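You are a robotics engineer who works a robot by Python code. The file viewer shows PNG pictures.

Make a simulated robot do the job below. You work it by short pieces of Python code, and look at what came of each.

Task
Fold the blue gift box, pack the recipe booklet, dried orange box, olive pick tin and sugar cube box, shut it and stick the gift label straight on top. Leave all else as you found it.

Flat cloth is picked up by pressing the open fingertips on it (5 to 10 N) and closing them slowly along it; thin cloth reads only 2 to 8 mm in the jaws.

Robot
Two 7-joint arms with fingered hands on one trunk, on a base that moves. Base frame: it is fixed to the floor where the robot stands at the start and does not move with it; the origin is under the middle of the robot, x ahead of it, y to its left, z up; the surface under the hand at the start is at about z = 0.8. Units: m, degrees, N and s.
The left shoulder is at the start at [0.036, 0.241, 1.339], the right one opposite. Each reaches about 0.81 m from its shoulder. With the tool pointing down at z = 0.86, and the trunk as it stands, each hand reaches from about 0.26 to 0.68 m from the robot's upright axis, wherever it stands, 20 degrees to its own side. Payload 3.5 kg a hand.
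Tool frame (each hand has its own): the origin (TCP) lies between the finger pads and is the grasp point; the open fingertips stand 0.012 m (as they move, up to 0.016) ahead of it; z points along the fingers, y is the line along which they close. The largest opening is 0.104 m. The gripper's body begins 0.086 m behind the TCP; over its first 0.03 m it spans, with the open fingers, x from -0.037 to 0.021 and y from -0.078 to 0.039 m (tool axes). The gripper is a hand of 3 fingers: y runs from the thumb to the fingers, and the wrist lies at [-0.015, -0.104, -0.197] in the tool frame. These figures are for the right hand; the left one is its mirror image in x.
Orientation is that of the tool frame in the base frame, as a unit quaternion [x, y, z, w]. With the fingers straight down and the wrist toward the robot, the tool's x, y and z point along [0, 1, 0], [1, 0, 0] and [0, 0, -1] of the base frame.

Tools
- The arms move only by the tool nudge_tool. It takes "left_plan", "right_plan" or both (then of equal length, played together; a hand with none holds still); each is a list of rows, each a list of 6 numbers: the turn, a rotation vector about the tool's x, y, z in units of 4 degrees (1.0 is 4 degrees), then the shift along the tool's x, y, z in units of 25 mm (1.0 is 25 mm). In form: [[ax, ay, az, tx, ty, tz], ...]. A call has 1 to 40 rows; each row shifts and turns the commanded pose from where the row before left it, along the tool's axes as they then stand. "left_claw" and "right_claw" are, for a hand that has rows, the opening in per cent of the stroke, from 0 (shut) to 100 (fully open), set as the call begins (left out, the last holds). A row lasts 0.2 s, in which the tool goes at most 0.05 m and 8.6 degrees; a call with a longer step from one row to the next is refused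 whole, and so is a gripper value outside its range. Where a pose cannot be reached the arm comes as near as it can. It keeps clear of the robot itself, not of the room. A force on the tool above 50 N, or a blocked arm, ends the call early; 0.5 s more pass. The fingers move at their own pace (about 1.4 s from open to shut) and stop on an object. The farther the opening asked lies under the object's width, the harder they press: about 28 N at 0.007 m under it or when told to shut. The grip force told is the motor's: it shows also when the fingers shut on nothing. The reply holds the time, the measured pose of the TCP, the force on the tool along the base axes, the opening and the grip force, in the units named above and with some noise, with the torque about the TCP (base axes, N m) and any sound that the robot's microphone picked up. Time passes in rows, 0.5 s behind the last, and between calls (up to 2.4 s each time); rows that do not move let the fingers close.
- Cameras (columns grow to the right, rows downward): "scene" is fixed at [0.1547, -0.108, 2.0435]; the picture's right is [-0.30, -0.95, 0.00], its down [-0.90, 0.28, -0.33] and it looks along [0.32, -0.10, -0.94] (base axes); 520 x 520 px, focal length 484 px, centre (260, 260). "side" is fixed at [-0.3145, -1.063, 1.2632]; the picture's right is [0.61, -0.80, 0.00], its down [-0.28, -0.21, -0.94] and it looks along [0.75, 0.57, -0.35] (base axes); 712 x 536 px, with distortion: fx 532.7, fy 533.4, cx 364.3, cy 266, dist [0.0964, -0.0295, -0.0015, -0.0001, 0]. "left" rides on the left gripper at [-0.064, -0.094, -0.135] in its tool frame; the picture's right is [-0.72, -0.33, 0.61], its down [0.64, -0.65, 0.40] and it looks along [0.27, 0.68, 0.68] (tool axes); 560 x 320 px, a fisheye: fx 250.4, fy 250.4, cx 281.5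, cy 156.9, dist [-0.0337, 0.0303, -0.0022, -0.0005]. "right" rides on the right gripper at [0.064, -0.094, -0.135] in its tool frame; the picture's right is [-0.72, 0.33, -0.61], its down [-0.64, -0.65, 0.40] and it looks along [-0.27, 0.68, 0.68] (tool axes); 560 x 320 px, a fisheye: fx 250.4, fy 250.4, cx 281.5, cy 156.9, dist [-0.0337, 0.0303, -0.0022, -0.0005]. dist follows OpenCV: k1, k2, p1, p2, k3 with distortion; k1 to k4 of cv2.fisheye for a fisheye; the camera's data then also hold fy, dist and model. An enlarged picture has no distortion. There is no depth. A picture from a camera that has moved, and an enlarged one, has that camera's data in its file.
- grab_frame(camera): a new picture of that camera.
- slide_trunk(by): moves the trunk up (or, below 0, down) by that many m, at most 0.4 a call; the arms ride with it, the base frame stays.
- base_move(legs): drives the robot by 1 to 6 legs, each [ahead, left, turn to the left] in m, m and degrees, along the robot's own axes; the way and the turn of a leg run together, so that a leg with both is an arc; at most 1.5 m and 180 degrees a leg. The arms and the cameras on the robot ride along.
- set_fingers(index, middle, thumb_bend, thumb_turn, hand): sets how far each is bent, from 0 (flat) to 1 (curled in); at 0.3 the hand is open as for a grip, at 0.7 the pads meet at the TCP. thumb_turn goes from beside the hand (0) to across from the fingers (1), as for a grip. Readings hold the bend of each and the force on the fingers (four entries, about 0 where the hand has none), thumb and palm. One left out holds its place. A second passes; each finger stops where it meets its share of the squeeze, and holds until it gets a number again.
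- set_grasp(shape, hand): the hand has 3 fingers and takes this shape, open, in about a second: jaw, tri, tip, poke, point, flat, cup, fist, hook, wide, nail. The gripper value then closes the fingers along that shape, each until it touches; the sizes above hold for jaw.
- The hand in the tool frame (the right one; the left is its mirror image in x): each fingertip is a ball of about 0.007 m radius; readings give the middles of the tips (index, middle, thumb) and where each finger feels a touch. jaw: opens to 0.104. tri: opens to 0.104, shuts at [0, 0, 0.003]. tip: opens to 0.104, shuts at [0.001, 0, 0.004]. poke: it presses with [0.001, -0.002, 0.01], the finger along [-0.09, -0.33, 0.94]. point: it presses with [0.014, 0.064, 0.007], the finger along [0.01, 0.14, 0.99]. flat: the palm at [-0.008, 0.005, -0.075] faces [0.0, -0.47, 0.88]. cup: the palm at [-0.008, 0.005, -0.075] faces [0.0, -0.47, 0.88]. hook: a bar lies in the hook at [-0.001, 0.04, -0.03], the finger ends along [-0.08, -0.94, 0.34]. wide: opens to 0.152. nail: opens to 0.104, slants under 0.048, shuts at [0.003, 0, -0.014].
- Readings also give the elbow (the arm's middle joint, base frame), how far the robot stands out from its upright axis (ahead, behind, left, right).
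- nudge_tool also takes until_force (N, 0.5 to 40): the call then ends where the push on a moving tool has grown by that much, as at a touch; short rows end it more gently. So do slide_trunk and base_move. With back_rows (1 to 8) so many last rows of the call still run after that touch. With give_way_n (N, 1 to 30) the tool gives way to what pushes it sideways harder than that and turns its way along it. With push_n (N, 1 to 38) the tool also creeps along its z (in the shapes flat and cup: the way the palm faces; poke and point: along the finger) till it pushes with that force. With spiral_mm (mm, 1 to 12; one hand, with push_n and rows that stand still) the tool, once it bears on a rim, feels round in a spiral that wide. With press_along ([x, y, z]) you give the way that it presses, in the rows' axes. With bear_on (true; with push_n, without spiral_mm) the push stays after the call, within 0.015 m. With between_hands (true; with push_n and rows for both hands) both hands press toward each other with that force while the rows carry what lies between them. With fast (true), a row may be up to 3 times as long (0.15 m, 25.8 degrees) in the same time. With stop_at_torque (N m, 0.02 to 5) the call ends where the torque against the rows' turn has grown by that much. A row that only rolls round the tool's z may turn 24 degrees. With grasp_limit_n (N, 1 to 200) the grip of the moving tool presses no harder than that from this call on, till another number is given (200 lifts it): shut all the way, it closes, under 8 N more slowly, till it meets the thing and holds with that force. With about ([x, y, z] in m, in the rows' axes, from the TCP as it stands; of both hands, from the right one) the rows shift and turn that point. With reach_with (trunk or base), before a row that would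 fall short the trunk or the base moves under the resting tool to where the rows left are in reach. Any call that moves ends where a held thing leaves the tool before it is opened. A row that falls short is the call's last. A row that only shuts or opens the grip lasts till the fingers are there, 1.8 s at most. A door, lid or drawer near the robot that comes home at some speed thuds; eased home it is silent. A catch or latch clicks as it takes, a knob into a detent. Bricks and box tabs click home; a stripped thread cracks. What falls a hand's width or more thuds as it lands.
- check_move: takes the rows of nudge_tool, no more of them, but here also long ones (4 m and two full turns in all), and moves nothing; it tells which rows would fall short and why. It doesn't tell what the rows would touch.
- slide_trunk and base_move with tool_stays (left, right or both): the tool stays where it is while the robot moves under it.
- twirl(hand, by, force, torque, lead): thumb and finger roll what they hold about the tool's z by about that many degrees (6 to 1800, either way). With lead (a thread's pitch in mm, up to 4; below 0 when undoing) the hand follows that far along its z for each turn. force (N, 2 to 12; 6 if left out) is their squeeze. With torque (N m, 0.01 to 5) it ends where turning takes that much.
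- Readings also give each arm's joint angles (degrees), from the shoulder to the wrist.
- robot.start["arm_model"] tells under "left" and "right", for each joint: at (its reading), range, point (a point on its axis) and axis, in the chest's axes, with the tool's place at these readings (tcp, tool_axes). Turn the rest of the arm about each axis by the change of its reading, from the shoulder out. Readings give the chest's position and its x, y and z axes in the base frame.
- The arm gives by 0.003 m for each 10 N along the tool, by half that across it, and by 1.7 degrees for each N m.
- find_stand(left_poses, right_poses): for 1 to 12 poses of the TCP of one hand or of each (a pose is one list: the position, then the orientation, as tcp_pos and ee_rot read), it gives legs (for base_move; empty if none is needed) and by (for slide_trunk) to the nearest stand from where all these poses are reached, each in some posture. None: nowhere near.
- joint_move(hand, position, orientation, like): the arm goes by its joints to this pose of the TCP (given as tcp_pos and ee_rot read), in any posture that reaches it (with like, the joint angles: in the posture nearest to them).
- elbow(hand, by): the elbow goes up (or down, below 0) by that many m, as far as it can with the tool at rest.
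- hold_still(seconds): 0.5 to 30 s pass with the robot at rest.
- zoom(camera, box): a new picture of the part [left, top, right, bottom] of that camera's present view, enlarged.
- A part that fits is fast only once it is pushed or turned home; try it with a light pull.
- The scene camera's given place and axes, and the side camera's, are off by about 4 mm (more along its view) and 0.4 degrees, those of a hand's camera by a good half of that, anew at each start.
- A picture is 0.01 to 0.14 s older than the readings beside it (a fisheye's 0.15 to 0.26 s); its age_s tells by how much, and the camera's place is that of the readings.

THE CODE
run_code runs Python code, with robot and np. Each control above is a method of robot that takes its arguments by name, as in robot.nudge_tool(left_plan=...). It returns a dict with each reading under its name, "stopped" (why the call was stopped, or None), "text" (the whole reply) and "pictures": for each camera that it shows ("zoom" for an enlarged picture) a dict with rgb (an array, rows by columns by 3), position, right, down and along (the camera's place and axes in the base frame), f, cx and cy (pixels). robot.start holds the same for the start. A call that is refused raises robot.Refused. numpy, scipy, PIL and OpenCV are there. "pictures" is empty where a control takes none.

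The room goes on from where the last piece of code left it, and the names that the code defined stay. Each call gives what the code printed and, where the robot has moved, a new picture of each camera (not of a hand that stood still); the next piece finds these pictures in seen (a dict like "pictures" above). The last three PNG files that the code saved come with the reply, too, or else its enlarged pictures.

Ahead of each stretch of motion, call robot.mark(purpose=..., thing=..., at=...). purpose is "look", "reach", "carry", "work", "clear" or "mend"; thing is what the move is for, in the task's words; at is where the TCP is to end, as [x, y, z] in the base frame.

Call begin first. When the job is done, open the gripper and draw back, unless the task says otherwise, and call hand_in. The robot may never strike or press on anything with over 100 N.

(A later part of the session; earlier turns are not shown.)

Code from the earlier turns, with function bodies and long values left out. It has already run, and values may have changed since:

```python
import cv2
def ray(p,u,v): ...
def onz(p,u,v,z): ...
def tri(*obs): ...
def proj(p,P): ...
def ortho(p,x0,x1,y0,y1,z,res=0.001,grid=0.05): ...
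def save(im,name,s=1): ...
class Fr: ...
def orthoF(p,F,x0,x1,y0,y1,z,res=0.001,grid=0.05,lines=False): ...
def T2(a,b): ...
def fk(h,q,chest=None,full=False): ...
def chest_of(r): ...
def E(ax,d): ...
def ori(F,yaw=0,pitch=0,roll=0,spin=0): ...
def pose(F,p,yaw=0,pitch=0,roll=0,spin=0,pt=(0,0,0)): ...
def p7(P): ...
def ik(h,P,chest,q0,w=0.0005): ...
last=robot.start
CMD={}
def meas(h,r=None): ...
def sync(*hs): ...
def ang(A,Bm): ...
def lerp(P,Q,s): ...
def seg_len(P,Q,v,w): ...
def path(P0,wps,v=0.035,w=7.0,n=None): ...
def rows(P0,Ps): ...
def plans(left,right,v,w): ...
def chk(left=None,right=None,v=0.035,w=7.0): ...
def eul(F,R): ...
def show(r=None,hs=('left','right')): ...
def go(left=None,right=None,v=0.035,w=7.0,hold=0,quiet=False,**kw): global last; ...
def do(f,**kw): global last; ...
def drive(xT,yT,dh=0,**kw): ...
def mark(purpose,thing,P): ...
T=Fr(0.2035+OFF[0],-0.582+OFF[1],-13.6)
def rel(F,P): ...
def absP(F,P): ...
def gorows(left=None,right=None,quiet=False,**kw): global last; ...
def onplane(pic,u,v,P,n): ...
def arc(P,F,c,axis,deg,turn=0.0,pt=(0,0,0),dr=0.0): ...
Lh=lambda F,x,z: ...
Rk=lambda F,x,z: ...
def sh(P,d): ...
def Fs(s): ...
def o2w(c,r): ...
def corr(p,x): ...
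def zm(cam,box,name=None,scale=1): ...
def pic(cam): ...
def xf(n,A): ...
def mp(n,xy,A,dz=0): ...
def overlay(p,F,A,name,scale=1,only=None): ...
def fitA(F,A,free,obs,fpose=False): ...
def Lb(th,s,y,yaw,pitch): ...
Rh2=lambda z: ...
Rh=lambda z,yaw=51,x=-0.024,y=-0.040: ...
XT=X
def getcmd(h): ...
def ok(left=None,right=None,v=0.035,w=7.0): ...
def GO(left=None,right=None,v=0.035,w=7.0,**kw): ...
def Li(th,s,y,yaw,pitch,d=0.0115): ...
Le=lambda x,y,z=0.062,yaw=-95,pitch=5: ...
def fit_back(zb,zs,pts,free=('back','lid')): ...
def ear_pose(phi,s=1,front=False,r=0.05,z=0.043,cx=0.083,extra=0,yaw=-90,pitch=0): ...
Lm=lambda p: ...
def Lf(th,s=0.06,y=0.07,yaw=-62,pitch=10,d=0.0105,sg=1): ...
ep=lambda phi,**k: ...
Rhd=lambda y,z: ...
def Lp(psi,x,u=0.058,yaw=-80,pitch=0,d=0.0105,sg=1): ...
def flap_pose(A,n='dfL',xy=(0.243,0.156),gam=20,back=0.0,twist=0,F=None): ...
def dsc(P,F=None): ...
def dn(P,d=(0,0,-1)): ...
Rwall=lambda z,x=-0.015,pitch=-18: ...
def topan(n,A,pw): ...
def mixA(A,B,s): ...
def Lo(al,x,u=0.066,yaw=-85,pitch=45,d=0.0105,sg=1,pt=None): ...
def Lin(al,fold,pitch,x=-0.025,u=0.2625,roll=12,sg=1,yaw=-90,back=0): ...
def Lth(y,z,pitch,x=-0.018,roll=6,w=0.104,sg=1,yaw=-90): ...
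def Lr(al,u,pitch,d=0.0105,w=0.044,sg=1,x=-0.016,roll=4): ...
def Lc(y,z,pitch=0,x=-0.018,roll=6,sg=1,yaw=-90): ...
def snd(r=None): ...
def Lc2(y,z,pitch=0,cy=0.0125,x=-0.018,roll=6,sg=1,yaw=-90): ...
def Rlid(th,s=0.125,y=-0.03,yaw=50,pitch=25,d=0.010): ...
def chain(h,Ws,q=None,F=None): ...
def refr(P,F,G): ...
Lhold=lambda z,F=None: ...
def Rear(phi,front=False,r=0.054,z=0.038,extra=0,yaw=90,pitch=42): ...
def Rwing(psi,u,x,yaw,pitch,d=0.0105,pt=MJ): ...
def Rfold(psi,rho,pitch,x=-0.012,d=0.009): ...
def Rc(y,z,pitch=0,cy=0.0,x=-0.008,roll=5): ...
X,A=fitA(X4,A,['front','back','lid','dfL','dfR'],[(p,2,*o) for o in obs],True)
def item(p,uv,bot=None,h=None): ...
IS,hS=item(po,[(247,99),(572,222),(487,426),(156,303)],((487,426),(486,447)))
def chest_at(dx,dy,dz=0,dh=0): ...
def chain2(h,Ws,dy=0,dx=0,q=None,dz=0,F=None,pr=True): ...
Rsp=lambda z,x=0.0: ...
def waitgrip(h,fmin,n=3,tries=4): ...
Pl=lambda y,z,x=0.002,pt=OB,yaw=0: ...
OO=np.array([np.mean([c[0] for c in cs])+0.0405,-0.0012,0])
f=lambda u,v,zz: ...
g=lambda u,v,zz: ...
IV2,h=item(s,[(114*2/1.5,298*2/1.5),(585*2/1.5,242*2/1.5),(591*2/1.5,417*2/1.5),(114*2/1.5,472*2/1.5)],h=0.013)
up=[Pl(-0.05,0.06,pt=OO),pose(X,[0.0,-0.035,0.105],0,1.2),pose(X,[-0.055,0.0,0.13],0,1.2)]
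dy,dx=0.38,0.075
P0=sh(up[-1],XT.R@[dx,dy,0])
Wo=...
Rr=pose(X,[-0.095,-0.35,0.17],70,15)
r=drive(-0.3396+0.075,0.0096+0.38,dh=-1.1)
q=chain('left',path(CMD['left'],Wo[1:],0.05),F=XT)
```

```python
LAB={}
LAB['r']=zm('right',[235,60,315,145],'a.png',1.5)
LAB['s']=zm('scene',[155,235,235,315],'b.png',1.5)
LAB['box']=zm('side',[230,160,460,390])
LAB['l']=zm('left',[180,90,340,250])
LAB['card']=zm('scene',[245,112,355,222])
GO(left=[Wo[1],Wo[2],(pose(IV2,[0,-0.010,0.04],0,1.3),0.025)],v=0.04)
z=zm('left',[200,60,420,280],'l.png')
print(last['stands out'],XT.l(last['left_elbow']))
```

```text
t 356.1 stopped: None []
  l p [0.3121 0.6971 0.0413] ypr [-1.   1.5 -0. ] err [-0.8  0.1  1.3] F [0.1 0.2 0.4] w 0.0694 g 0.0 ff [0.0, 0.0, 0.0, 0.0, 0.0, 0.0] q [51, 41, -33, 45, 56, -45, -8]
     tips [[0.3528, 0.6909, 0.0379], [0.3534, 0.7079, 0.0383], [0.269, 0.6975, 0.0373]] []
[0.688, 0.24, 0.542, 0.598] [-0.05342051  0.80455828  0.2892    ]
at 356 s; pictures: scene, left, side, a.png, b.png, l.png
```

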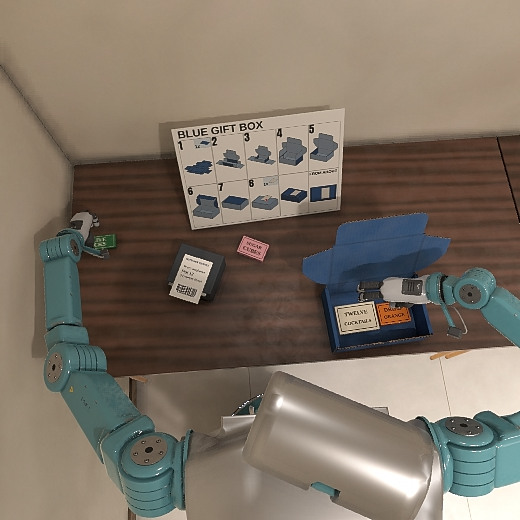

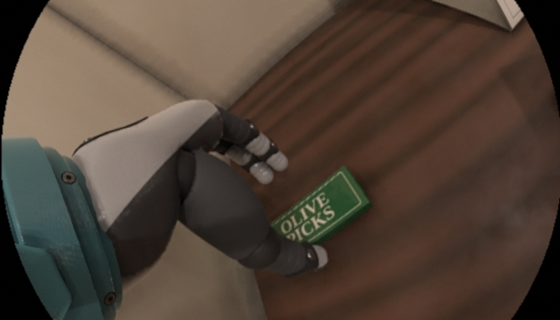

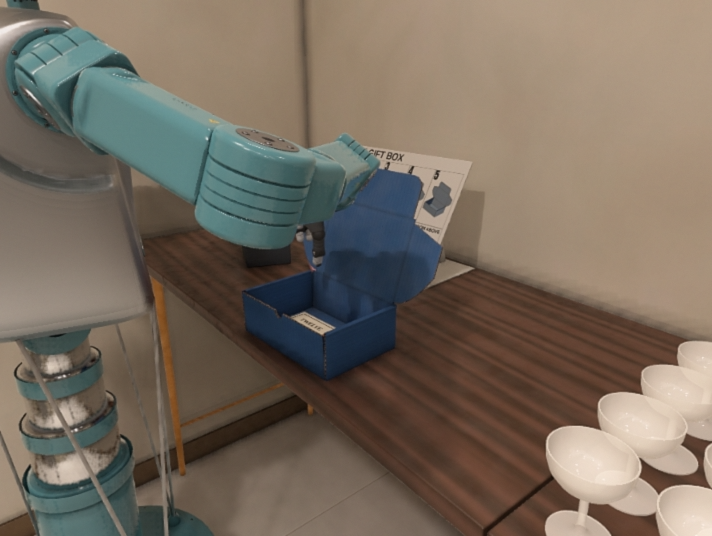

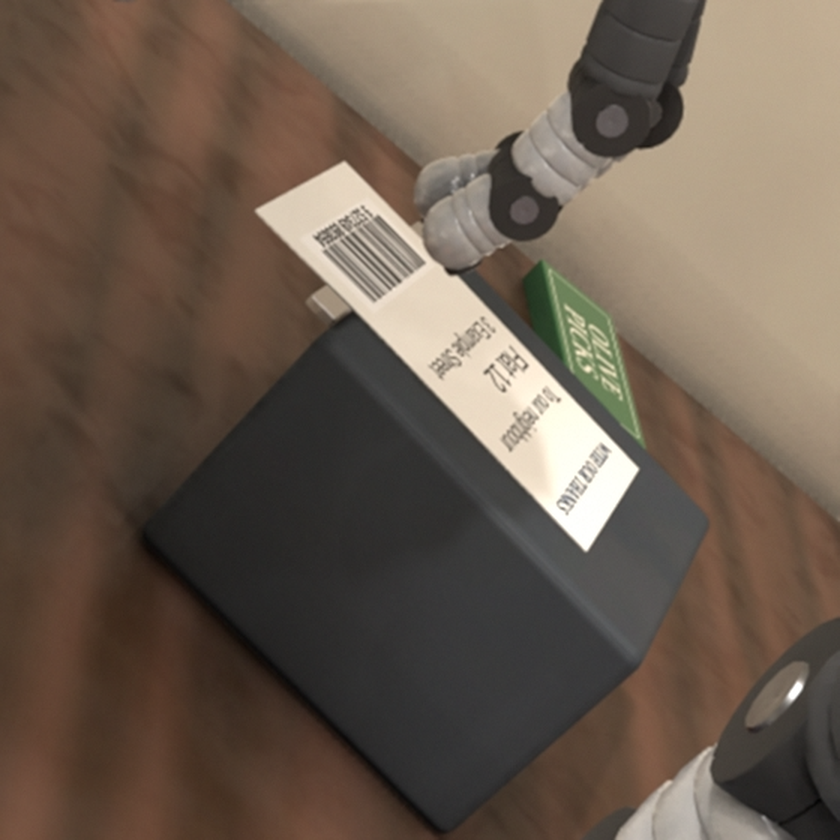

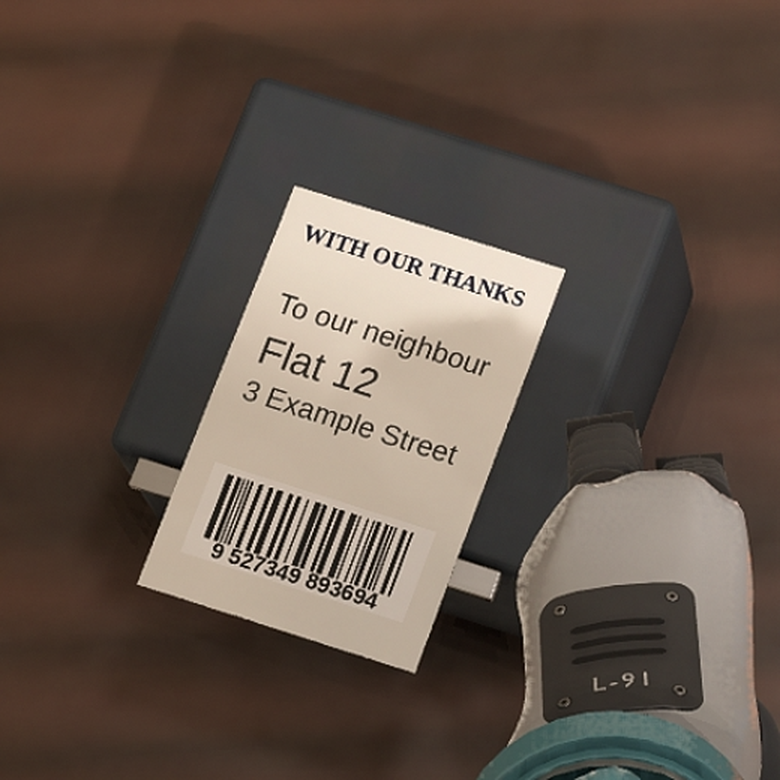

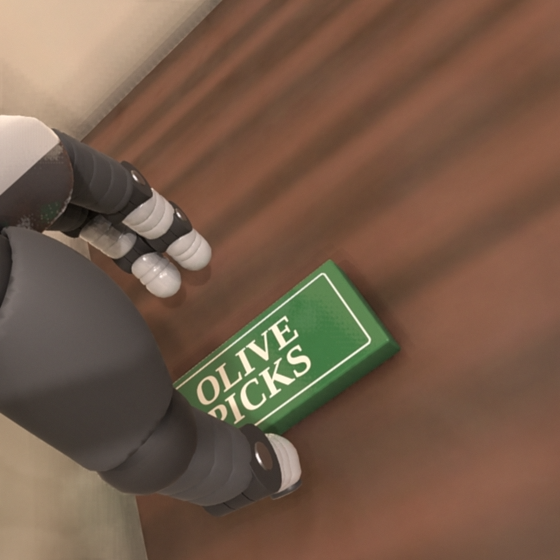

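```python
for uv in [(330,261),(392,341),(175,379)]: print(IV2.l(onz(z,*uv,0.799+0.013)).round(4))
print('bottom',IV2.l(onz(z,400,349,0.799)).round(4))
print(IV2.l(meas('left')[0]))
LC=[]
for a,b in [((638,469),(294,185)),((587,551),(566,269)),((256,210),(415,673)),((345,161),(138,584))]:
    t=tri((LAB['r'],a[0]/1.5,a[1]/1.5),(LAB['s'],b[0]/1.5,b[1]/1.5)) if 0 else None
    o1,d1=ray(LAB['r'],a[0]/1.5,a[1]/1.5);o2,d2=ray(LAB['s'],b[0]/1.5,b[1]/1.5)
    M=np.array([d1,-d2]).T;t=np.linalg.lstsq(M,o2-o1,rcond=None)[0];p1,p2=o1+d1*t[0],o2+d2*t[1]
    LC.append(p2);print(XT.l(p1).round(4),XT.l(p2).round(4))
LC=np.array(LC);print(np.linalg.norm(LC-np.roll(LC,1,0),axis=1))
```

```text
[ 0.0159 -0.053   0.012 ]
[-0.023  -0.0539  0.012 ]
[0.0182 0.0276 0.012 ]
bottom [-0.0209 -0.0528 -0.001 ]
[-0.00081455 -0.00995904  0.0413    ]
[0.2505 0.6167 0.0717] [0.2486 0.6175 0.071 ]
[0.2209 0.5449 0.0728] [0.2188 0.5458 0.0721]
[0.114  0.5895 0.0711] [0.1117 0.59   0.0706]
[0.1434 0.6608 0.0706] [0.1413 0.6612 0.0701]
[0.11586411 0.07772322 0.1158254  0.07714977]
at 356 s; pictures: none, as the robot has not moved
```

```python
c=pose(IV2,[-0.001,-0.007,0.0118],0,1.3)
mark('reach','olive pick tin',c)
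GO(left=[(c,0.008)],until_force=5)
c=CMD['left']
gorows(left=[c]*2,left_claw=0,grasp_limit_n=12,quiet=True)
waitgrip('left',10)
z=zm('left',[200,60,420,280],'l.png')
```

```text
t 357.5 stopped: None []
  l p [0.3116 0.6992 0.0133] ypr [-0.9  1.5 -0. ] err [-0.4 -0.8  1.5] F [ 0.1  0.5 -0.4] w 0.0694 g 0.0 ff [0.0, 0.0, 0.0, 0.1, 0.1, 0.0] q [52, 38, -32, 37, 59, -40, -15]
     tips [[0.3523, 0.6931, 0.0099], [0.3528, 0.7101, 0.0103], [0.2684, 0.6995, 0.0093]] []
t 359.6 stopped: None []
  l p [0.3111 0.6993 0.0129] ypr [-1.   1.3 -0. ] err [-0.8 -0.8  1.1] F [-0.9  0.   1.5] w 0.0345 g 11.8 ff [6.3, 5.0, 0.0, 0.0, 13.3, 0.0] q [52, 38, -32, 37, 59, -40, -15]
     tips [[0.332, 0.6925, 0.0097], [0.3324, 0.7101, 0.0094], [0.2827, 0.6999, 0.0098]] [('left_touch', [[-0.0061, 0.016, 0.0036], [0.0107, 0.0161, 0.0043], [-0.0004, -0.0253, 0.004]])]
[[-0.0064, 0.0209, 0.0037], [0.0112, 0.021, 0.004], [0.0001, -0.0285, 0.0025]]
at 360 s; pictures: scene, left, side, l.png
```

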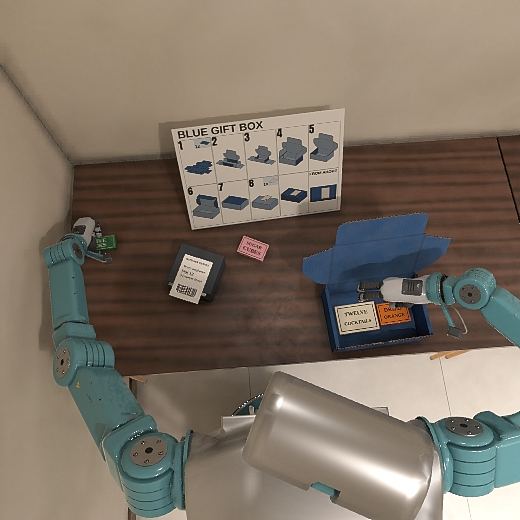

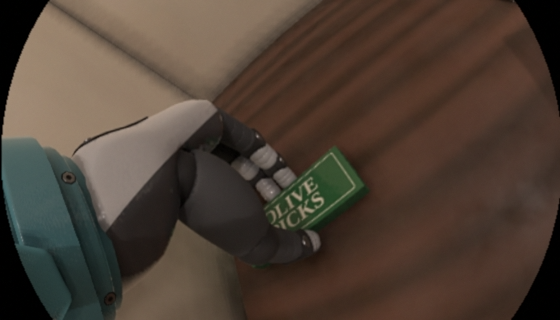

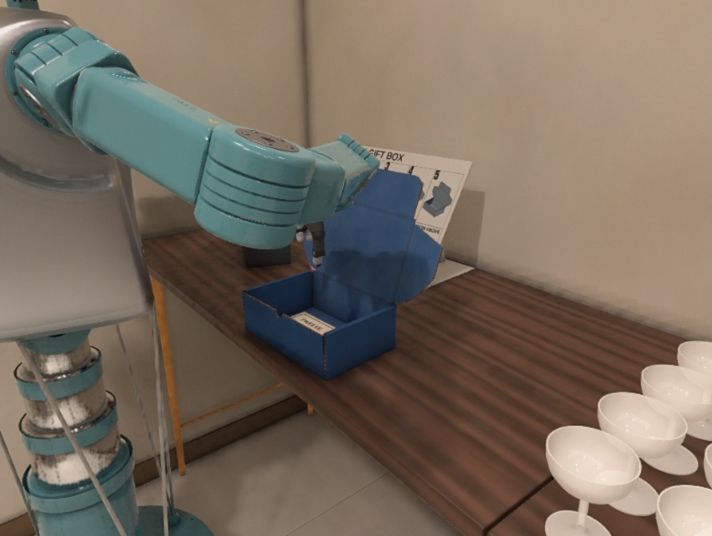

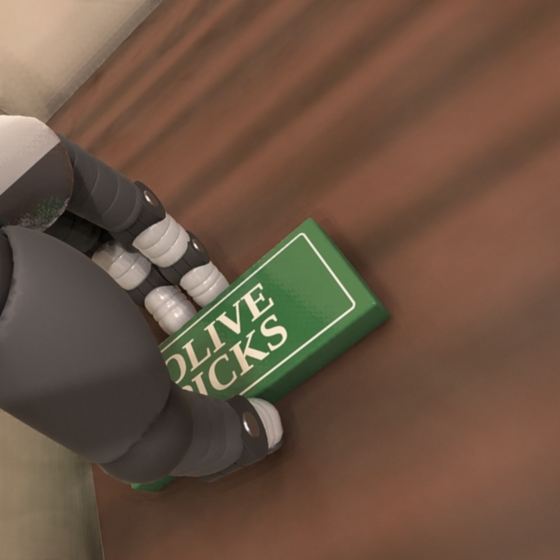

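```python
P,R=meas('left')
cs=[R.T@(onz(z,u,v,0.799+0.013)-P) for u,v in[(309,218),(386,311)]]
print(np.round(cs,4))
OV=np.array([np.mean([c[0] for c in cs])+0.050,-0.004,0]);print(OV)
c0=CMD['left']
W=[(sh(c0,[0,0,0.02]),0.008),(pose(XT,[0.29,0.78,0.105],3,1.3),0.03),pose(XT,[0.20,0.62,0.13],3,1.3),pose(XT,[0.085,0.50,0.125],3,1.3)]
chain('left',W,F=XT)
mark('carry','olive pick tin',Pl(0.038,0.024,pt=OV))
r=GO(left=W,v=0.04)
assert not r['stopped'] and r['left_gripper_width']>0.03
r=drive(-0.33,0.115,dh=1.0)
for h in('left','right'): CMD[h]=getcmd(h)
show()
s=zm('scene',[300,240,460,400],'s.png',1.5)
z=zm('left',[180,20,480,320],'l.png',1.5)
```

```text
[[-0.0498  0.0156  0.0013]
 [-0.0513 -0.0268  0.0003]]
[-0.00059597 -0.004       0.        ]
[0.323 0.861 0.032] [ 51.  40. -32.  43.  57. -44. -11.] 0.0 0.0 [[-0.05, 0.8, 0.29], [0.21, 0.87, 0.23]]
[0.29  0.78  0.105] [ 42.  48. -30.  82.  43. -61.  20.] 0.0 0.0 [[-0.1, 0.83, 0.28], [0.18, 0.79, 0.3]]
[0.2  0.62 0.13] [ 35.  43. -35. 117.  26. -84.  47.] 0.0 0.0 [[-0.11, 0.81, 0.25], [0.09, 0.63, 0.32]]
[0.085 0.5   0.125] [  30.   29.  -51.  136.    5. -107.   61.] 0.0 0.0 [[-0.11, 0.74, 0.19], [-0.02, 0.51, 0.32]]
t 363.3 stopped: None []
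  l p [0.0524 0.3554 0.1269] ypr [-0.9  1.7  0.1] err [ 1.3 -0.4  1.9] F [-0.2 -0.  -0.3] w 0.0334 g 12.0 ff [6.3, 5.0, 0.0, 0.0, 11.3, 0.0] q [34, 30, -54, 135, 7, -106, 64]
     tips [[0.0733, 0.3487, 0.1238], [0.0737, 0.3663, 0.1235], [0.024, 0.3559, 0.1236]] [('left_touch', [[-0.0057, 0.0161, 0.0036], [0.0106, 0.0162, 0.0041], [-0.0004, -0.0233, 0.0024]])]
base [-0.331  0.114  0.   ] 0.7 None
t 365.6 stopped: None []
  l p [-0.0296  0.1048  0.1247] ypr [0.9 1.5 0. ] err [ 0.5  0.1 -0.7] F [ 0.  -0.1 -0.6] w 0.0336 g 12.3 ff [6.3, 5.3, 0.0, 0.1, 11.5, 0.0] q [34, 30, -54, 135, 7, -106, 64]
     tips [[-0.0085, 0.0988, 0.1216], [-0.0095, 0.1165, 0.1211], [-0.0588, 0.1029, 0.1212]] [('left_touch', [[-0.0059, 0.0165, 0.0047], [0.0097, 0.0167, 0.0042], [-0.0016, -0.0244, 0.0035]])]
  r p [-0.0663 -0.2323  0.1711] ypr [71.8 14.8 -0.1] err [ 1.  -0.5  1.1] F [0.1 0.3 0. ] w 0.0645 g 0.0 ff [0.0, 0.1, 0.1, 0.1, 0.0, 0.0] q [36, 74, -44, 122, 109, -46, -50]
     tips [[-0.0605, -0.1944, 0.1772], [-0.0438, -0.1998, 0.1768], [-0.0777, -0.2673, 0.1582]] []
at 366 s; pictures: scene, right, left, side, s.png, l.png
```

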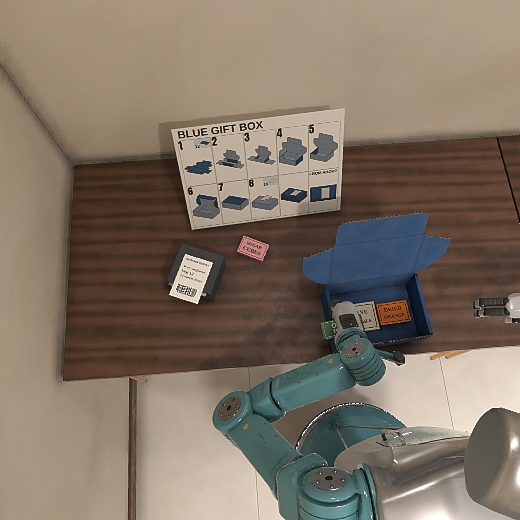

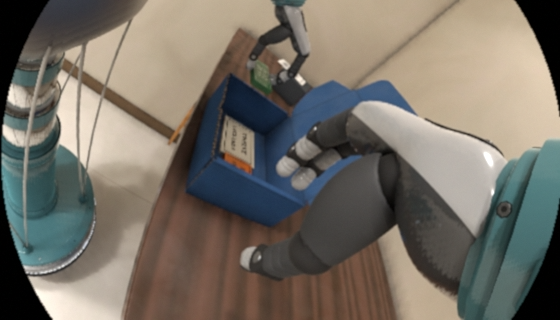

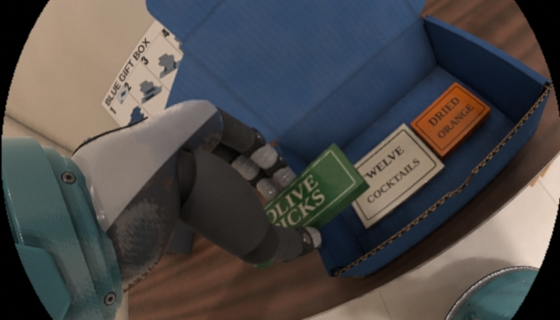

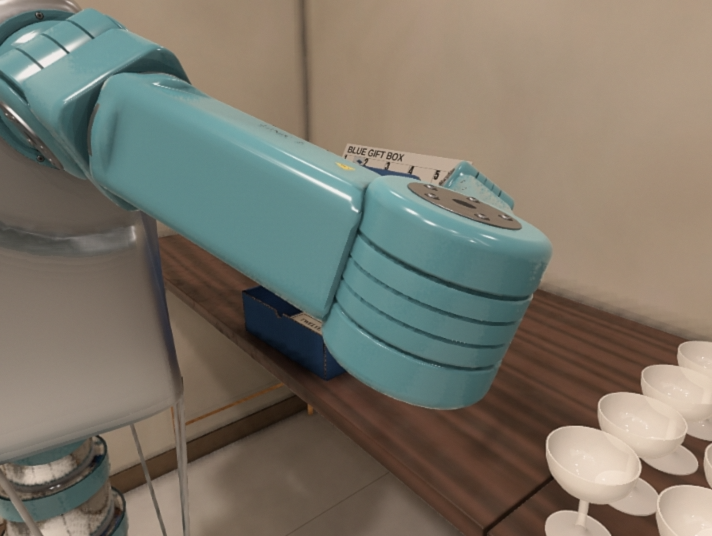

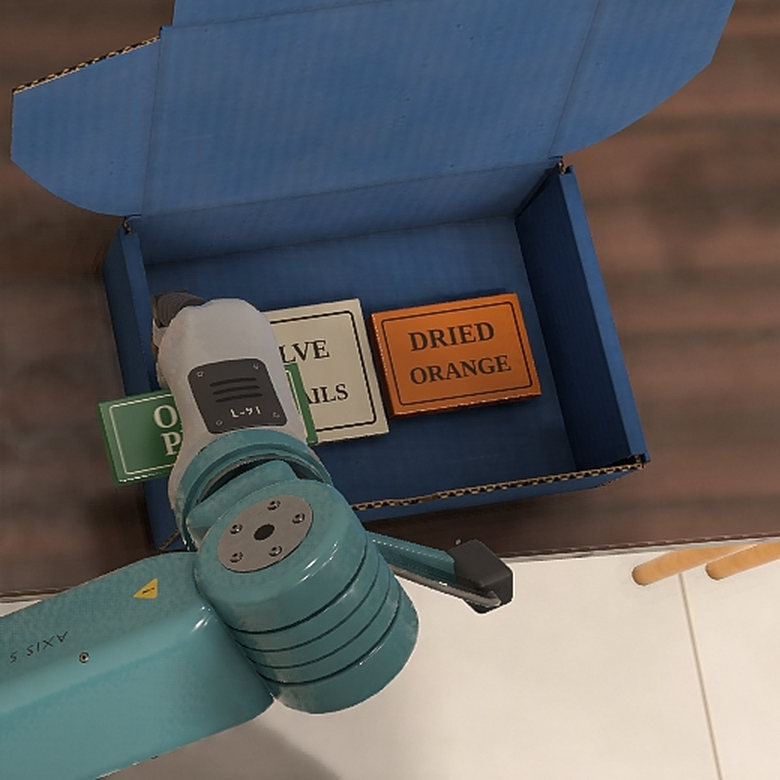

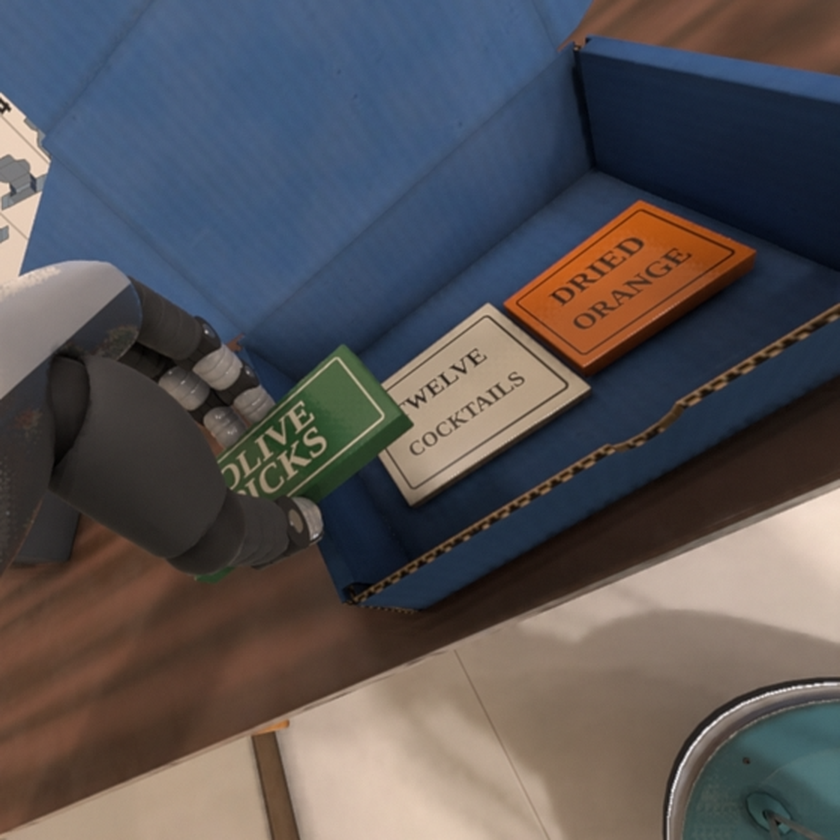

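```python
OV=np.array([0.001,-0.004,0])
mark('carry','olive pick tin',Pl(0.038,0.024,pt=OV))
r=GO(left=[(Pl(0.045,0.108,x=0.0,pt=OV),0.03),(Pl(0.039,0.075,pt=OV),0.025),(Pl(0.039,0.036,x=0.003,pt=OV),0.018),(Pl(0.039,0.0245,x=0.003,pt=OV),0.005)])
z=zm('left',[180,20,480,320],'l.png',1.5)
```

```text
t 367.8 stopped: None []
  l p [0.0064 0.037  0.024 ] ypr [0.1 1.2 0. ] err [-0.6 -1.  -0.6] F [-1.1  0.5  0.5] w 0.0333 g 12.0 ff [6.2, 5.5, 0.1, 0.0, 11.7, 0.0] q [33, 20, -62, 109, -2, -88, 67]
     tips [[0.0274, 0.0307, 0.0207], [0.0266, 0.0484, 0.0202], [-0.0228, 0.0356, 0.0207]] [('left_touch', [[-0.0056, 0.0161, 0.0038], [0.0113, 0.0163, 0.0046], [-0.0011, -0.0238, 0.0029]])]
at 368 s; pictures: scene, left, side, l.png
```

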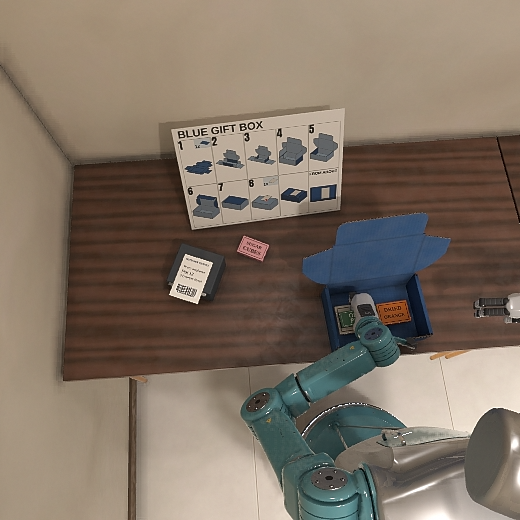

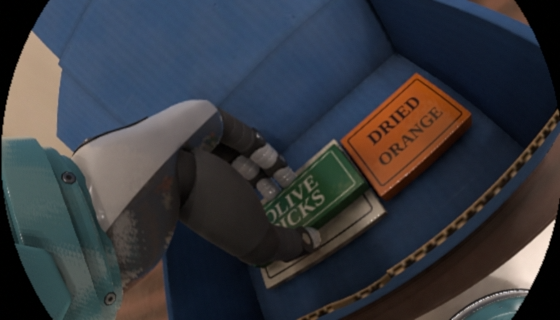

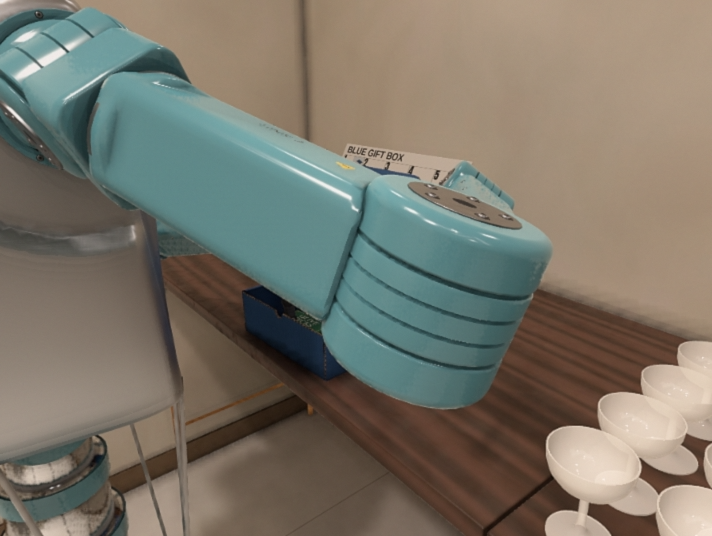

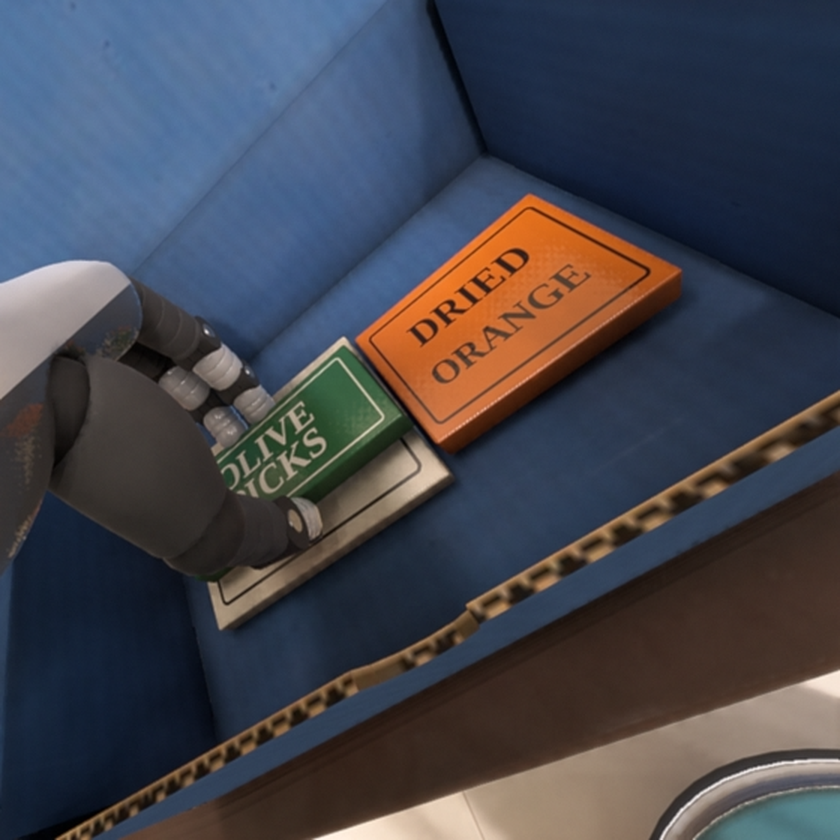

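```python
c=CMD['left']
mark('clear','olive pick tin',Pl(0.05,0.11))
gorows(left=[c]*2,left_claw=58,quiet=True)
hs=pose(IS,[0,0.0,0.036],0,1.3)
W=[(Pl(0.039,0.06,x=0.003,pt=OV),0.02),(pose(X,[0.0,0.06,0.108],0,1.2),0.03),pose(X,[0.0,0.20,0.12],-8,1.2),pose(X,[0.07,0.275,0.125],-18,1.2),pose(X,[0.19,0.275,0.085],-28,1.2),(hs,0.025)]
chain('left',W,F=XT)
mark('reach','sugar cube box',pose(IS,[0,0,0.012],0,1.3))
r=GO(left=W,v=0.04,left_claw=72)
z=zm('left',[200,60,420,280],'l.png')
s=zm('scene',[300,240,460,400],'s.png',1.5)
```

```text
[0.062 0.18  0.06 ] [ 35.  19. -61. 114.   0. -94.  65.] 0.0 0.0 [[-0.16, 0.43, 0.19], [-0.05, 0.19, 0.26]]
[0.053 0.202 0.108] [  37.   22.  -57.  123.    5. -102.   63.] 0.0 0.0 [[-0.15, 0.45, 0.2], [-0.06, 0.21, 0.3]]
[0.044 0.341 0.12 ] [ 17.  43. -27. 134.  22. -86.  41.] 0.0 0.0 [[-0.25, 0.55, 0.22], [-0.06, 0.36, 0.32]]
[0.109 0.421 0.125] [ 22.  50. -18. 115.  44. -71.  18.] 0.0 0.0 [[-0.24, 0.58, 0.25], [0.01, 0.46, 0.32]]
[0.229 0.429 0.085] [ 44.  35. -26.  75.  52. -63. -15.] 0.0 0.0 [[-0.14, 0.52, 0.25], [0.14, 0.49, 0.28]]
[0.273 0.438 0.036] [ 53.  25. -26.  46.  57. -54. -35.] 0.0 0.0 [[-0.09, 0.48, 0.27], [0.18, 0.5, 0.23]]
t 373.3 stopped: None []
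  l p [0.2365 0.2818 0.0338] ypr [-29.6   1.4  -0. ] err [ 1.9  0.2 -2.2] F [0.2 0.5 0.2] w 0.0754 g 0.0 ff [0.0, 0.0, 0.0, 0.0, 0.0, 0.1] q [57, 30, -42, 44, 69, -48, -32]
     tips [[0.2728, 0.2544, 0.0308], [0.2811, 0.2697, 0.0312], [0.1973, 0.3034, 0.0303]] []
at 373 s; pictures: scene, left, side, l.png, s.png
```

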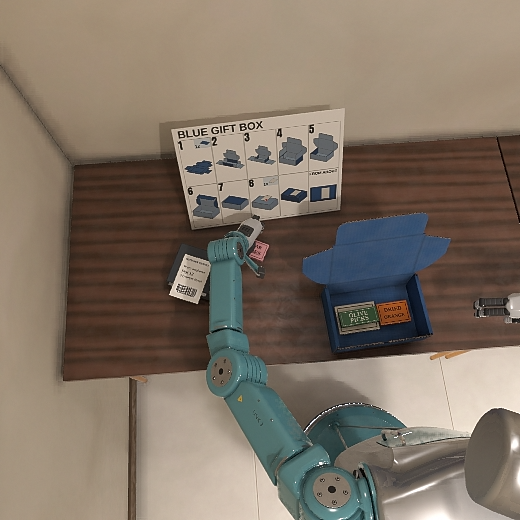

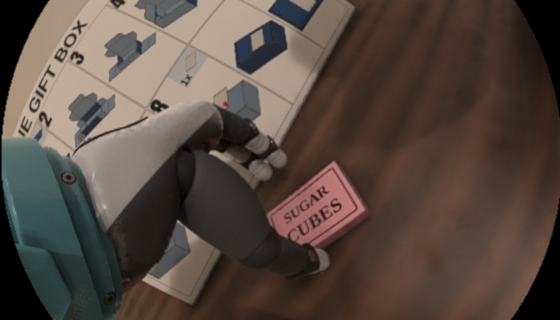

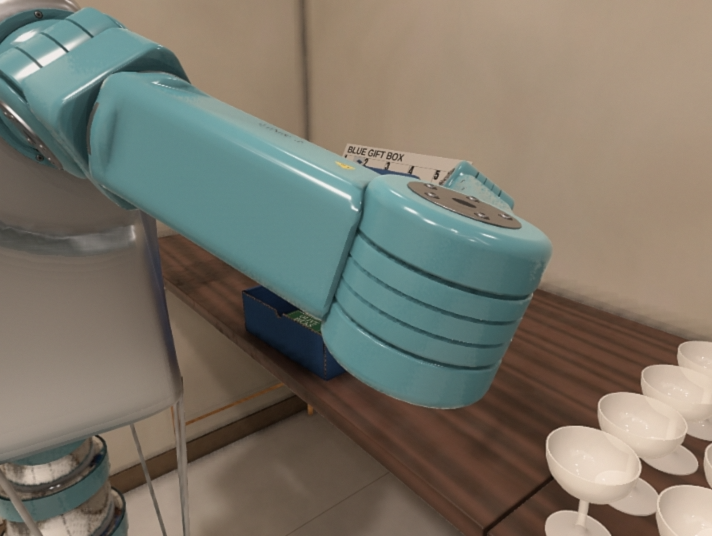

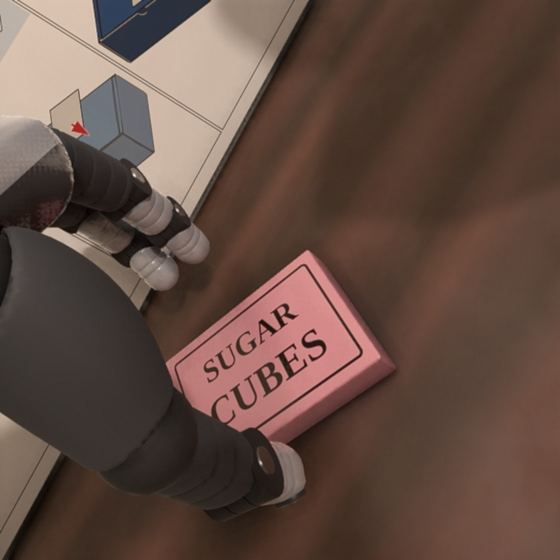

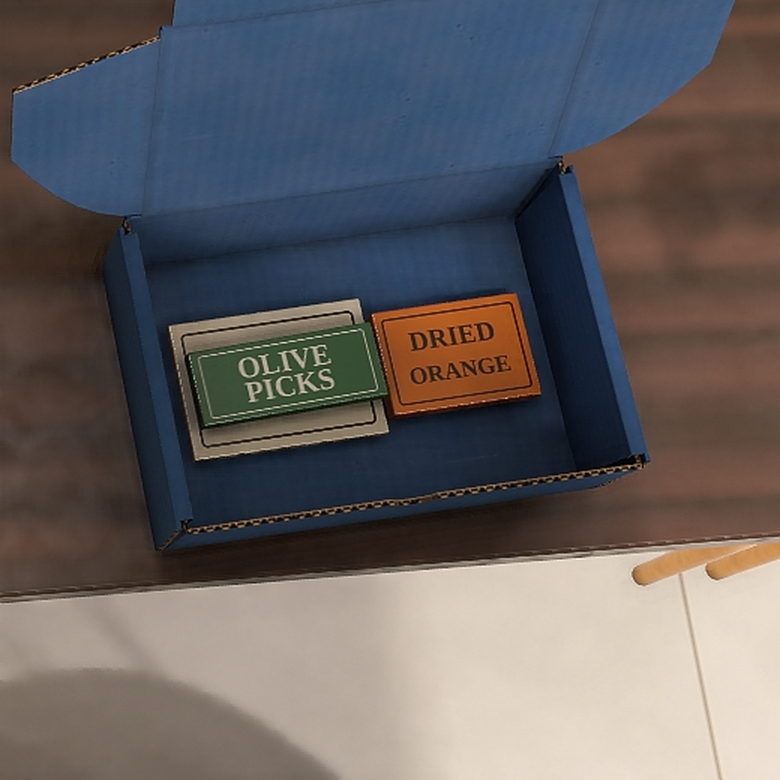

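```python
for uv in [(307,249),(386,359),(166,362)]: print(IS.l(onz(z,*uv,0.799+0.014)).round(4))
print('bottom',IS.l(onz(z,397,368,0.799)).round(4))
print(IS.l(meas('left')[0]))
a=zm('left',[225,0,335,85],'a.png',1.5)
b=zm('scene',[275,160,350,215],'b.png',1.8)
b2=zm('scene',[185,175,260,230],'c.png',1.8)
```

```text
[ 0.0257 -0.0392  0.013 ]
[-0.0258 -0.0398  0.013 ]
[0.0264 0.0353 0.013 ]
bottom [-0.0241 -0.0389 -0.001 ]
[0.00152402 0.00112477 0.0338    ]
at 373 s; pictures: a.png, b.png, c.png
```

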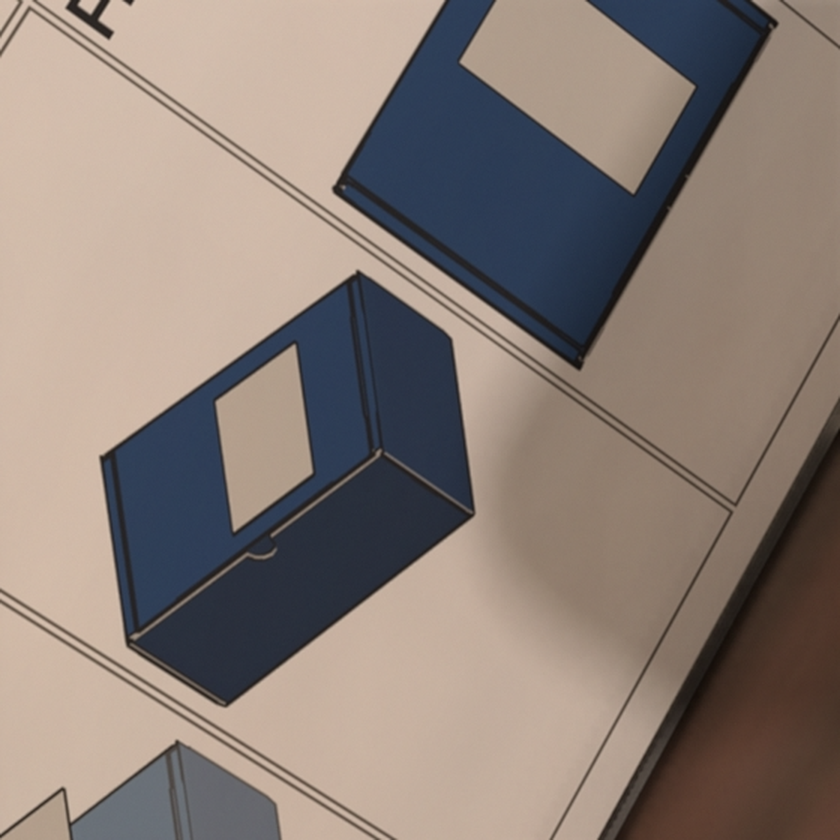

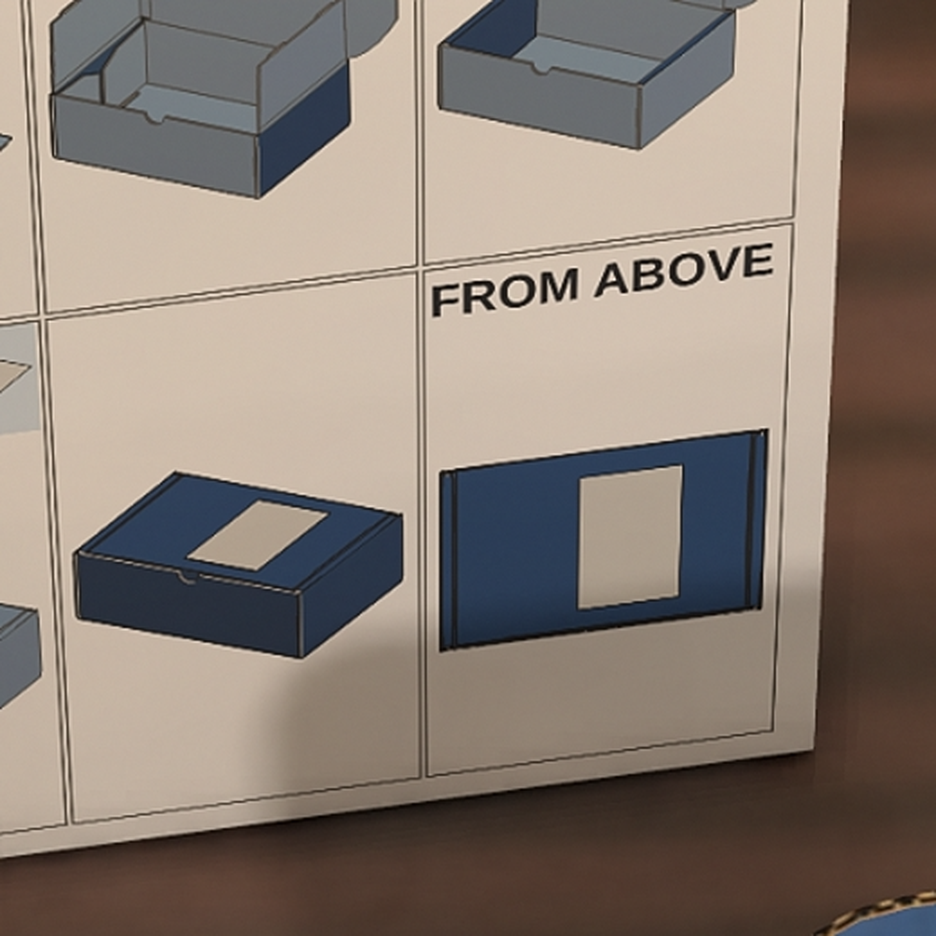

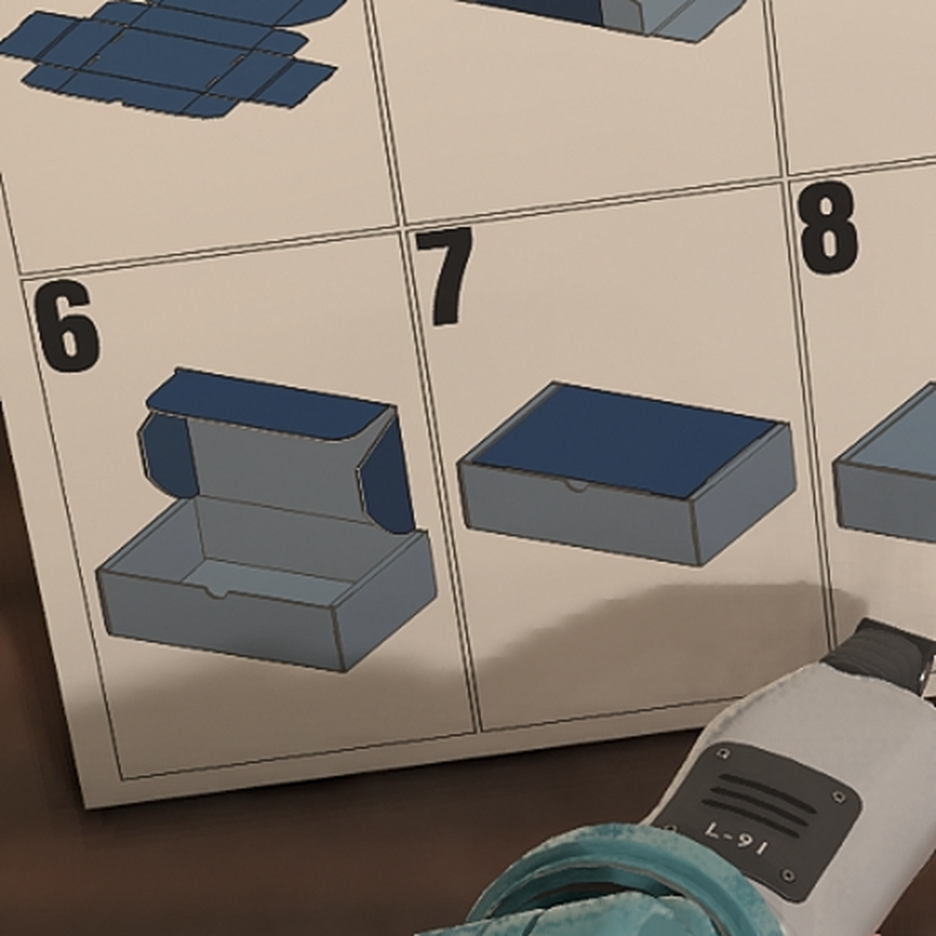

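```python
H=cv2.getPerspectiveTransform(np.float32([(440,472),(768,429),(761,608),(440,651)]),np.float32([(0.0805,0.1205),(0.0805,-0.1205),(-0.0805,-0.1205),(-0.0805,0.1205)]))
LT=cv2.perspectiveTransform(np.float32([[(580,479),(683,465),(679,595),(578,609)]]),H)[0];print(LT.round(4),LT.mean(0))
c=pose(IS,[0.001,-0.001,0.0138],0,1.3)
GO(left=[(c,0.008)],until_force=5)
c=CMD['left']
gorows(left=[c]*2,left_claw=0,grasp_limit_n=12,quiet=True)
waitgrip('left',10)
z=zm('left',[200,60,420,280],'l.png')
```

```text
[[ 0.0581  0.0176]
 [ 0.0585 -0.0583]
 [-0.0584 -0.0582]
 [-0.0589  0.0175]] [-0.00019963 -0.02034672]
t 374.6 stopped: None []
  l p [0.2336 0.2783 0.0138] ypr [-29.6   1.4  -0. ] err [-1.4 -2.  -0. ] F [-0.5  0.7  0.5] w 0.0754 g 0.1 ff [0.0, 0.0, 0.1, 0.0, 0.1, 0.0] q [57, 27, -42, 39, 70, -46, -36]
     tips [[0.2698, 0.2509, 0.0108], [0.2782, 0.2661, 0.0112], [0.1944, 0.2998, 0.0103]] []
t 376.7 stopped: None []
  l p [0.2337 0.2782 0.0138] ypr [-29.6   1.4  -0. ] err [-1.3 -2.  -0. ] F [-1.1 -0.2 -0.1] w 0.0444 g 12.1 ff [7.5, 4.5, 0.0, 0.0, 11.9, 0.0] q [57, 27, -42, 39, 70, -46, -36]
     tips [[0.2536, 0.2597, 0.0107], [0.2642, 0.2737, 0.0112], [0.2063, 0.2939, 0.0102]] [('left_touch', [[-0.0055, 0.0233, 0.0039], [0.011, 0.023, 0.0049], [0.0005, -0.0267, 0.0033]])]
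[[-0.0062, 0.0264, 0.0037], [0.0112, 0.0287, 0.0033], [0.0001, -0.0316, 0.0028]]
at 377 s; pictures: scene, left, side, l.png
```

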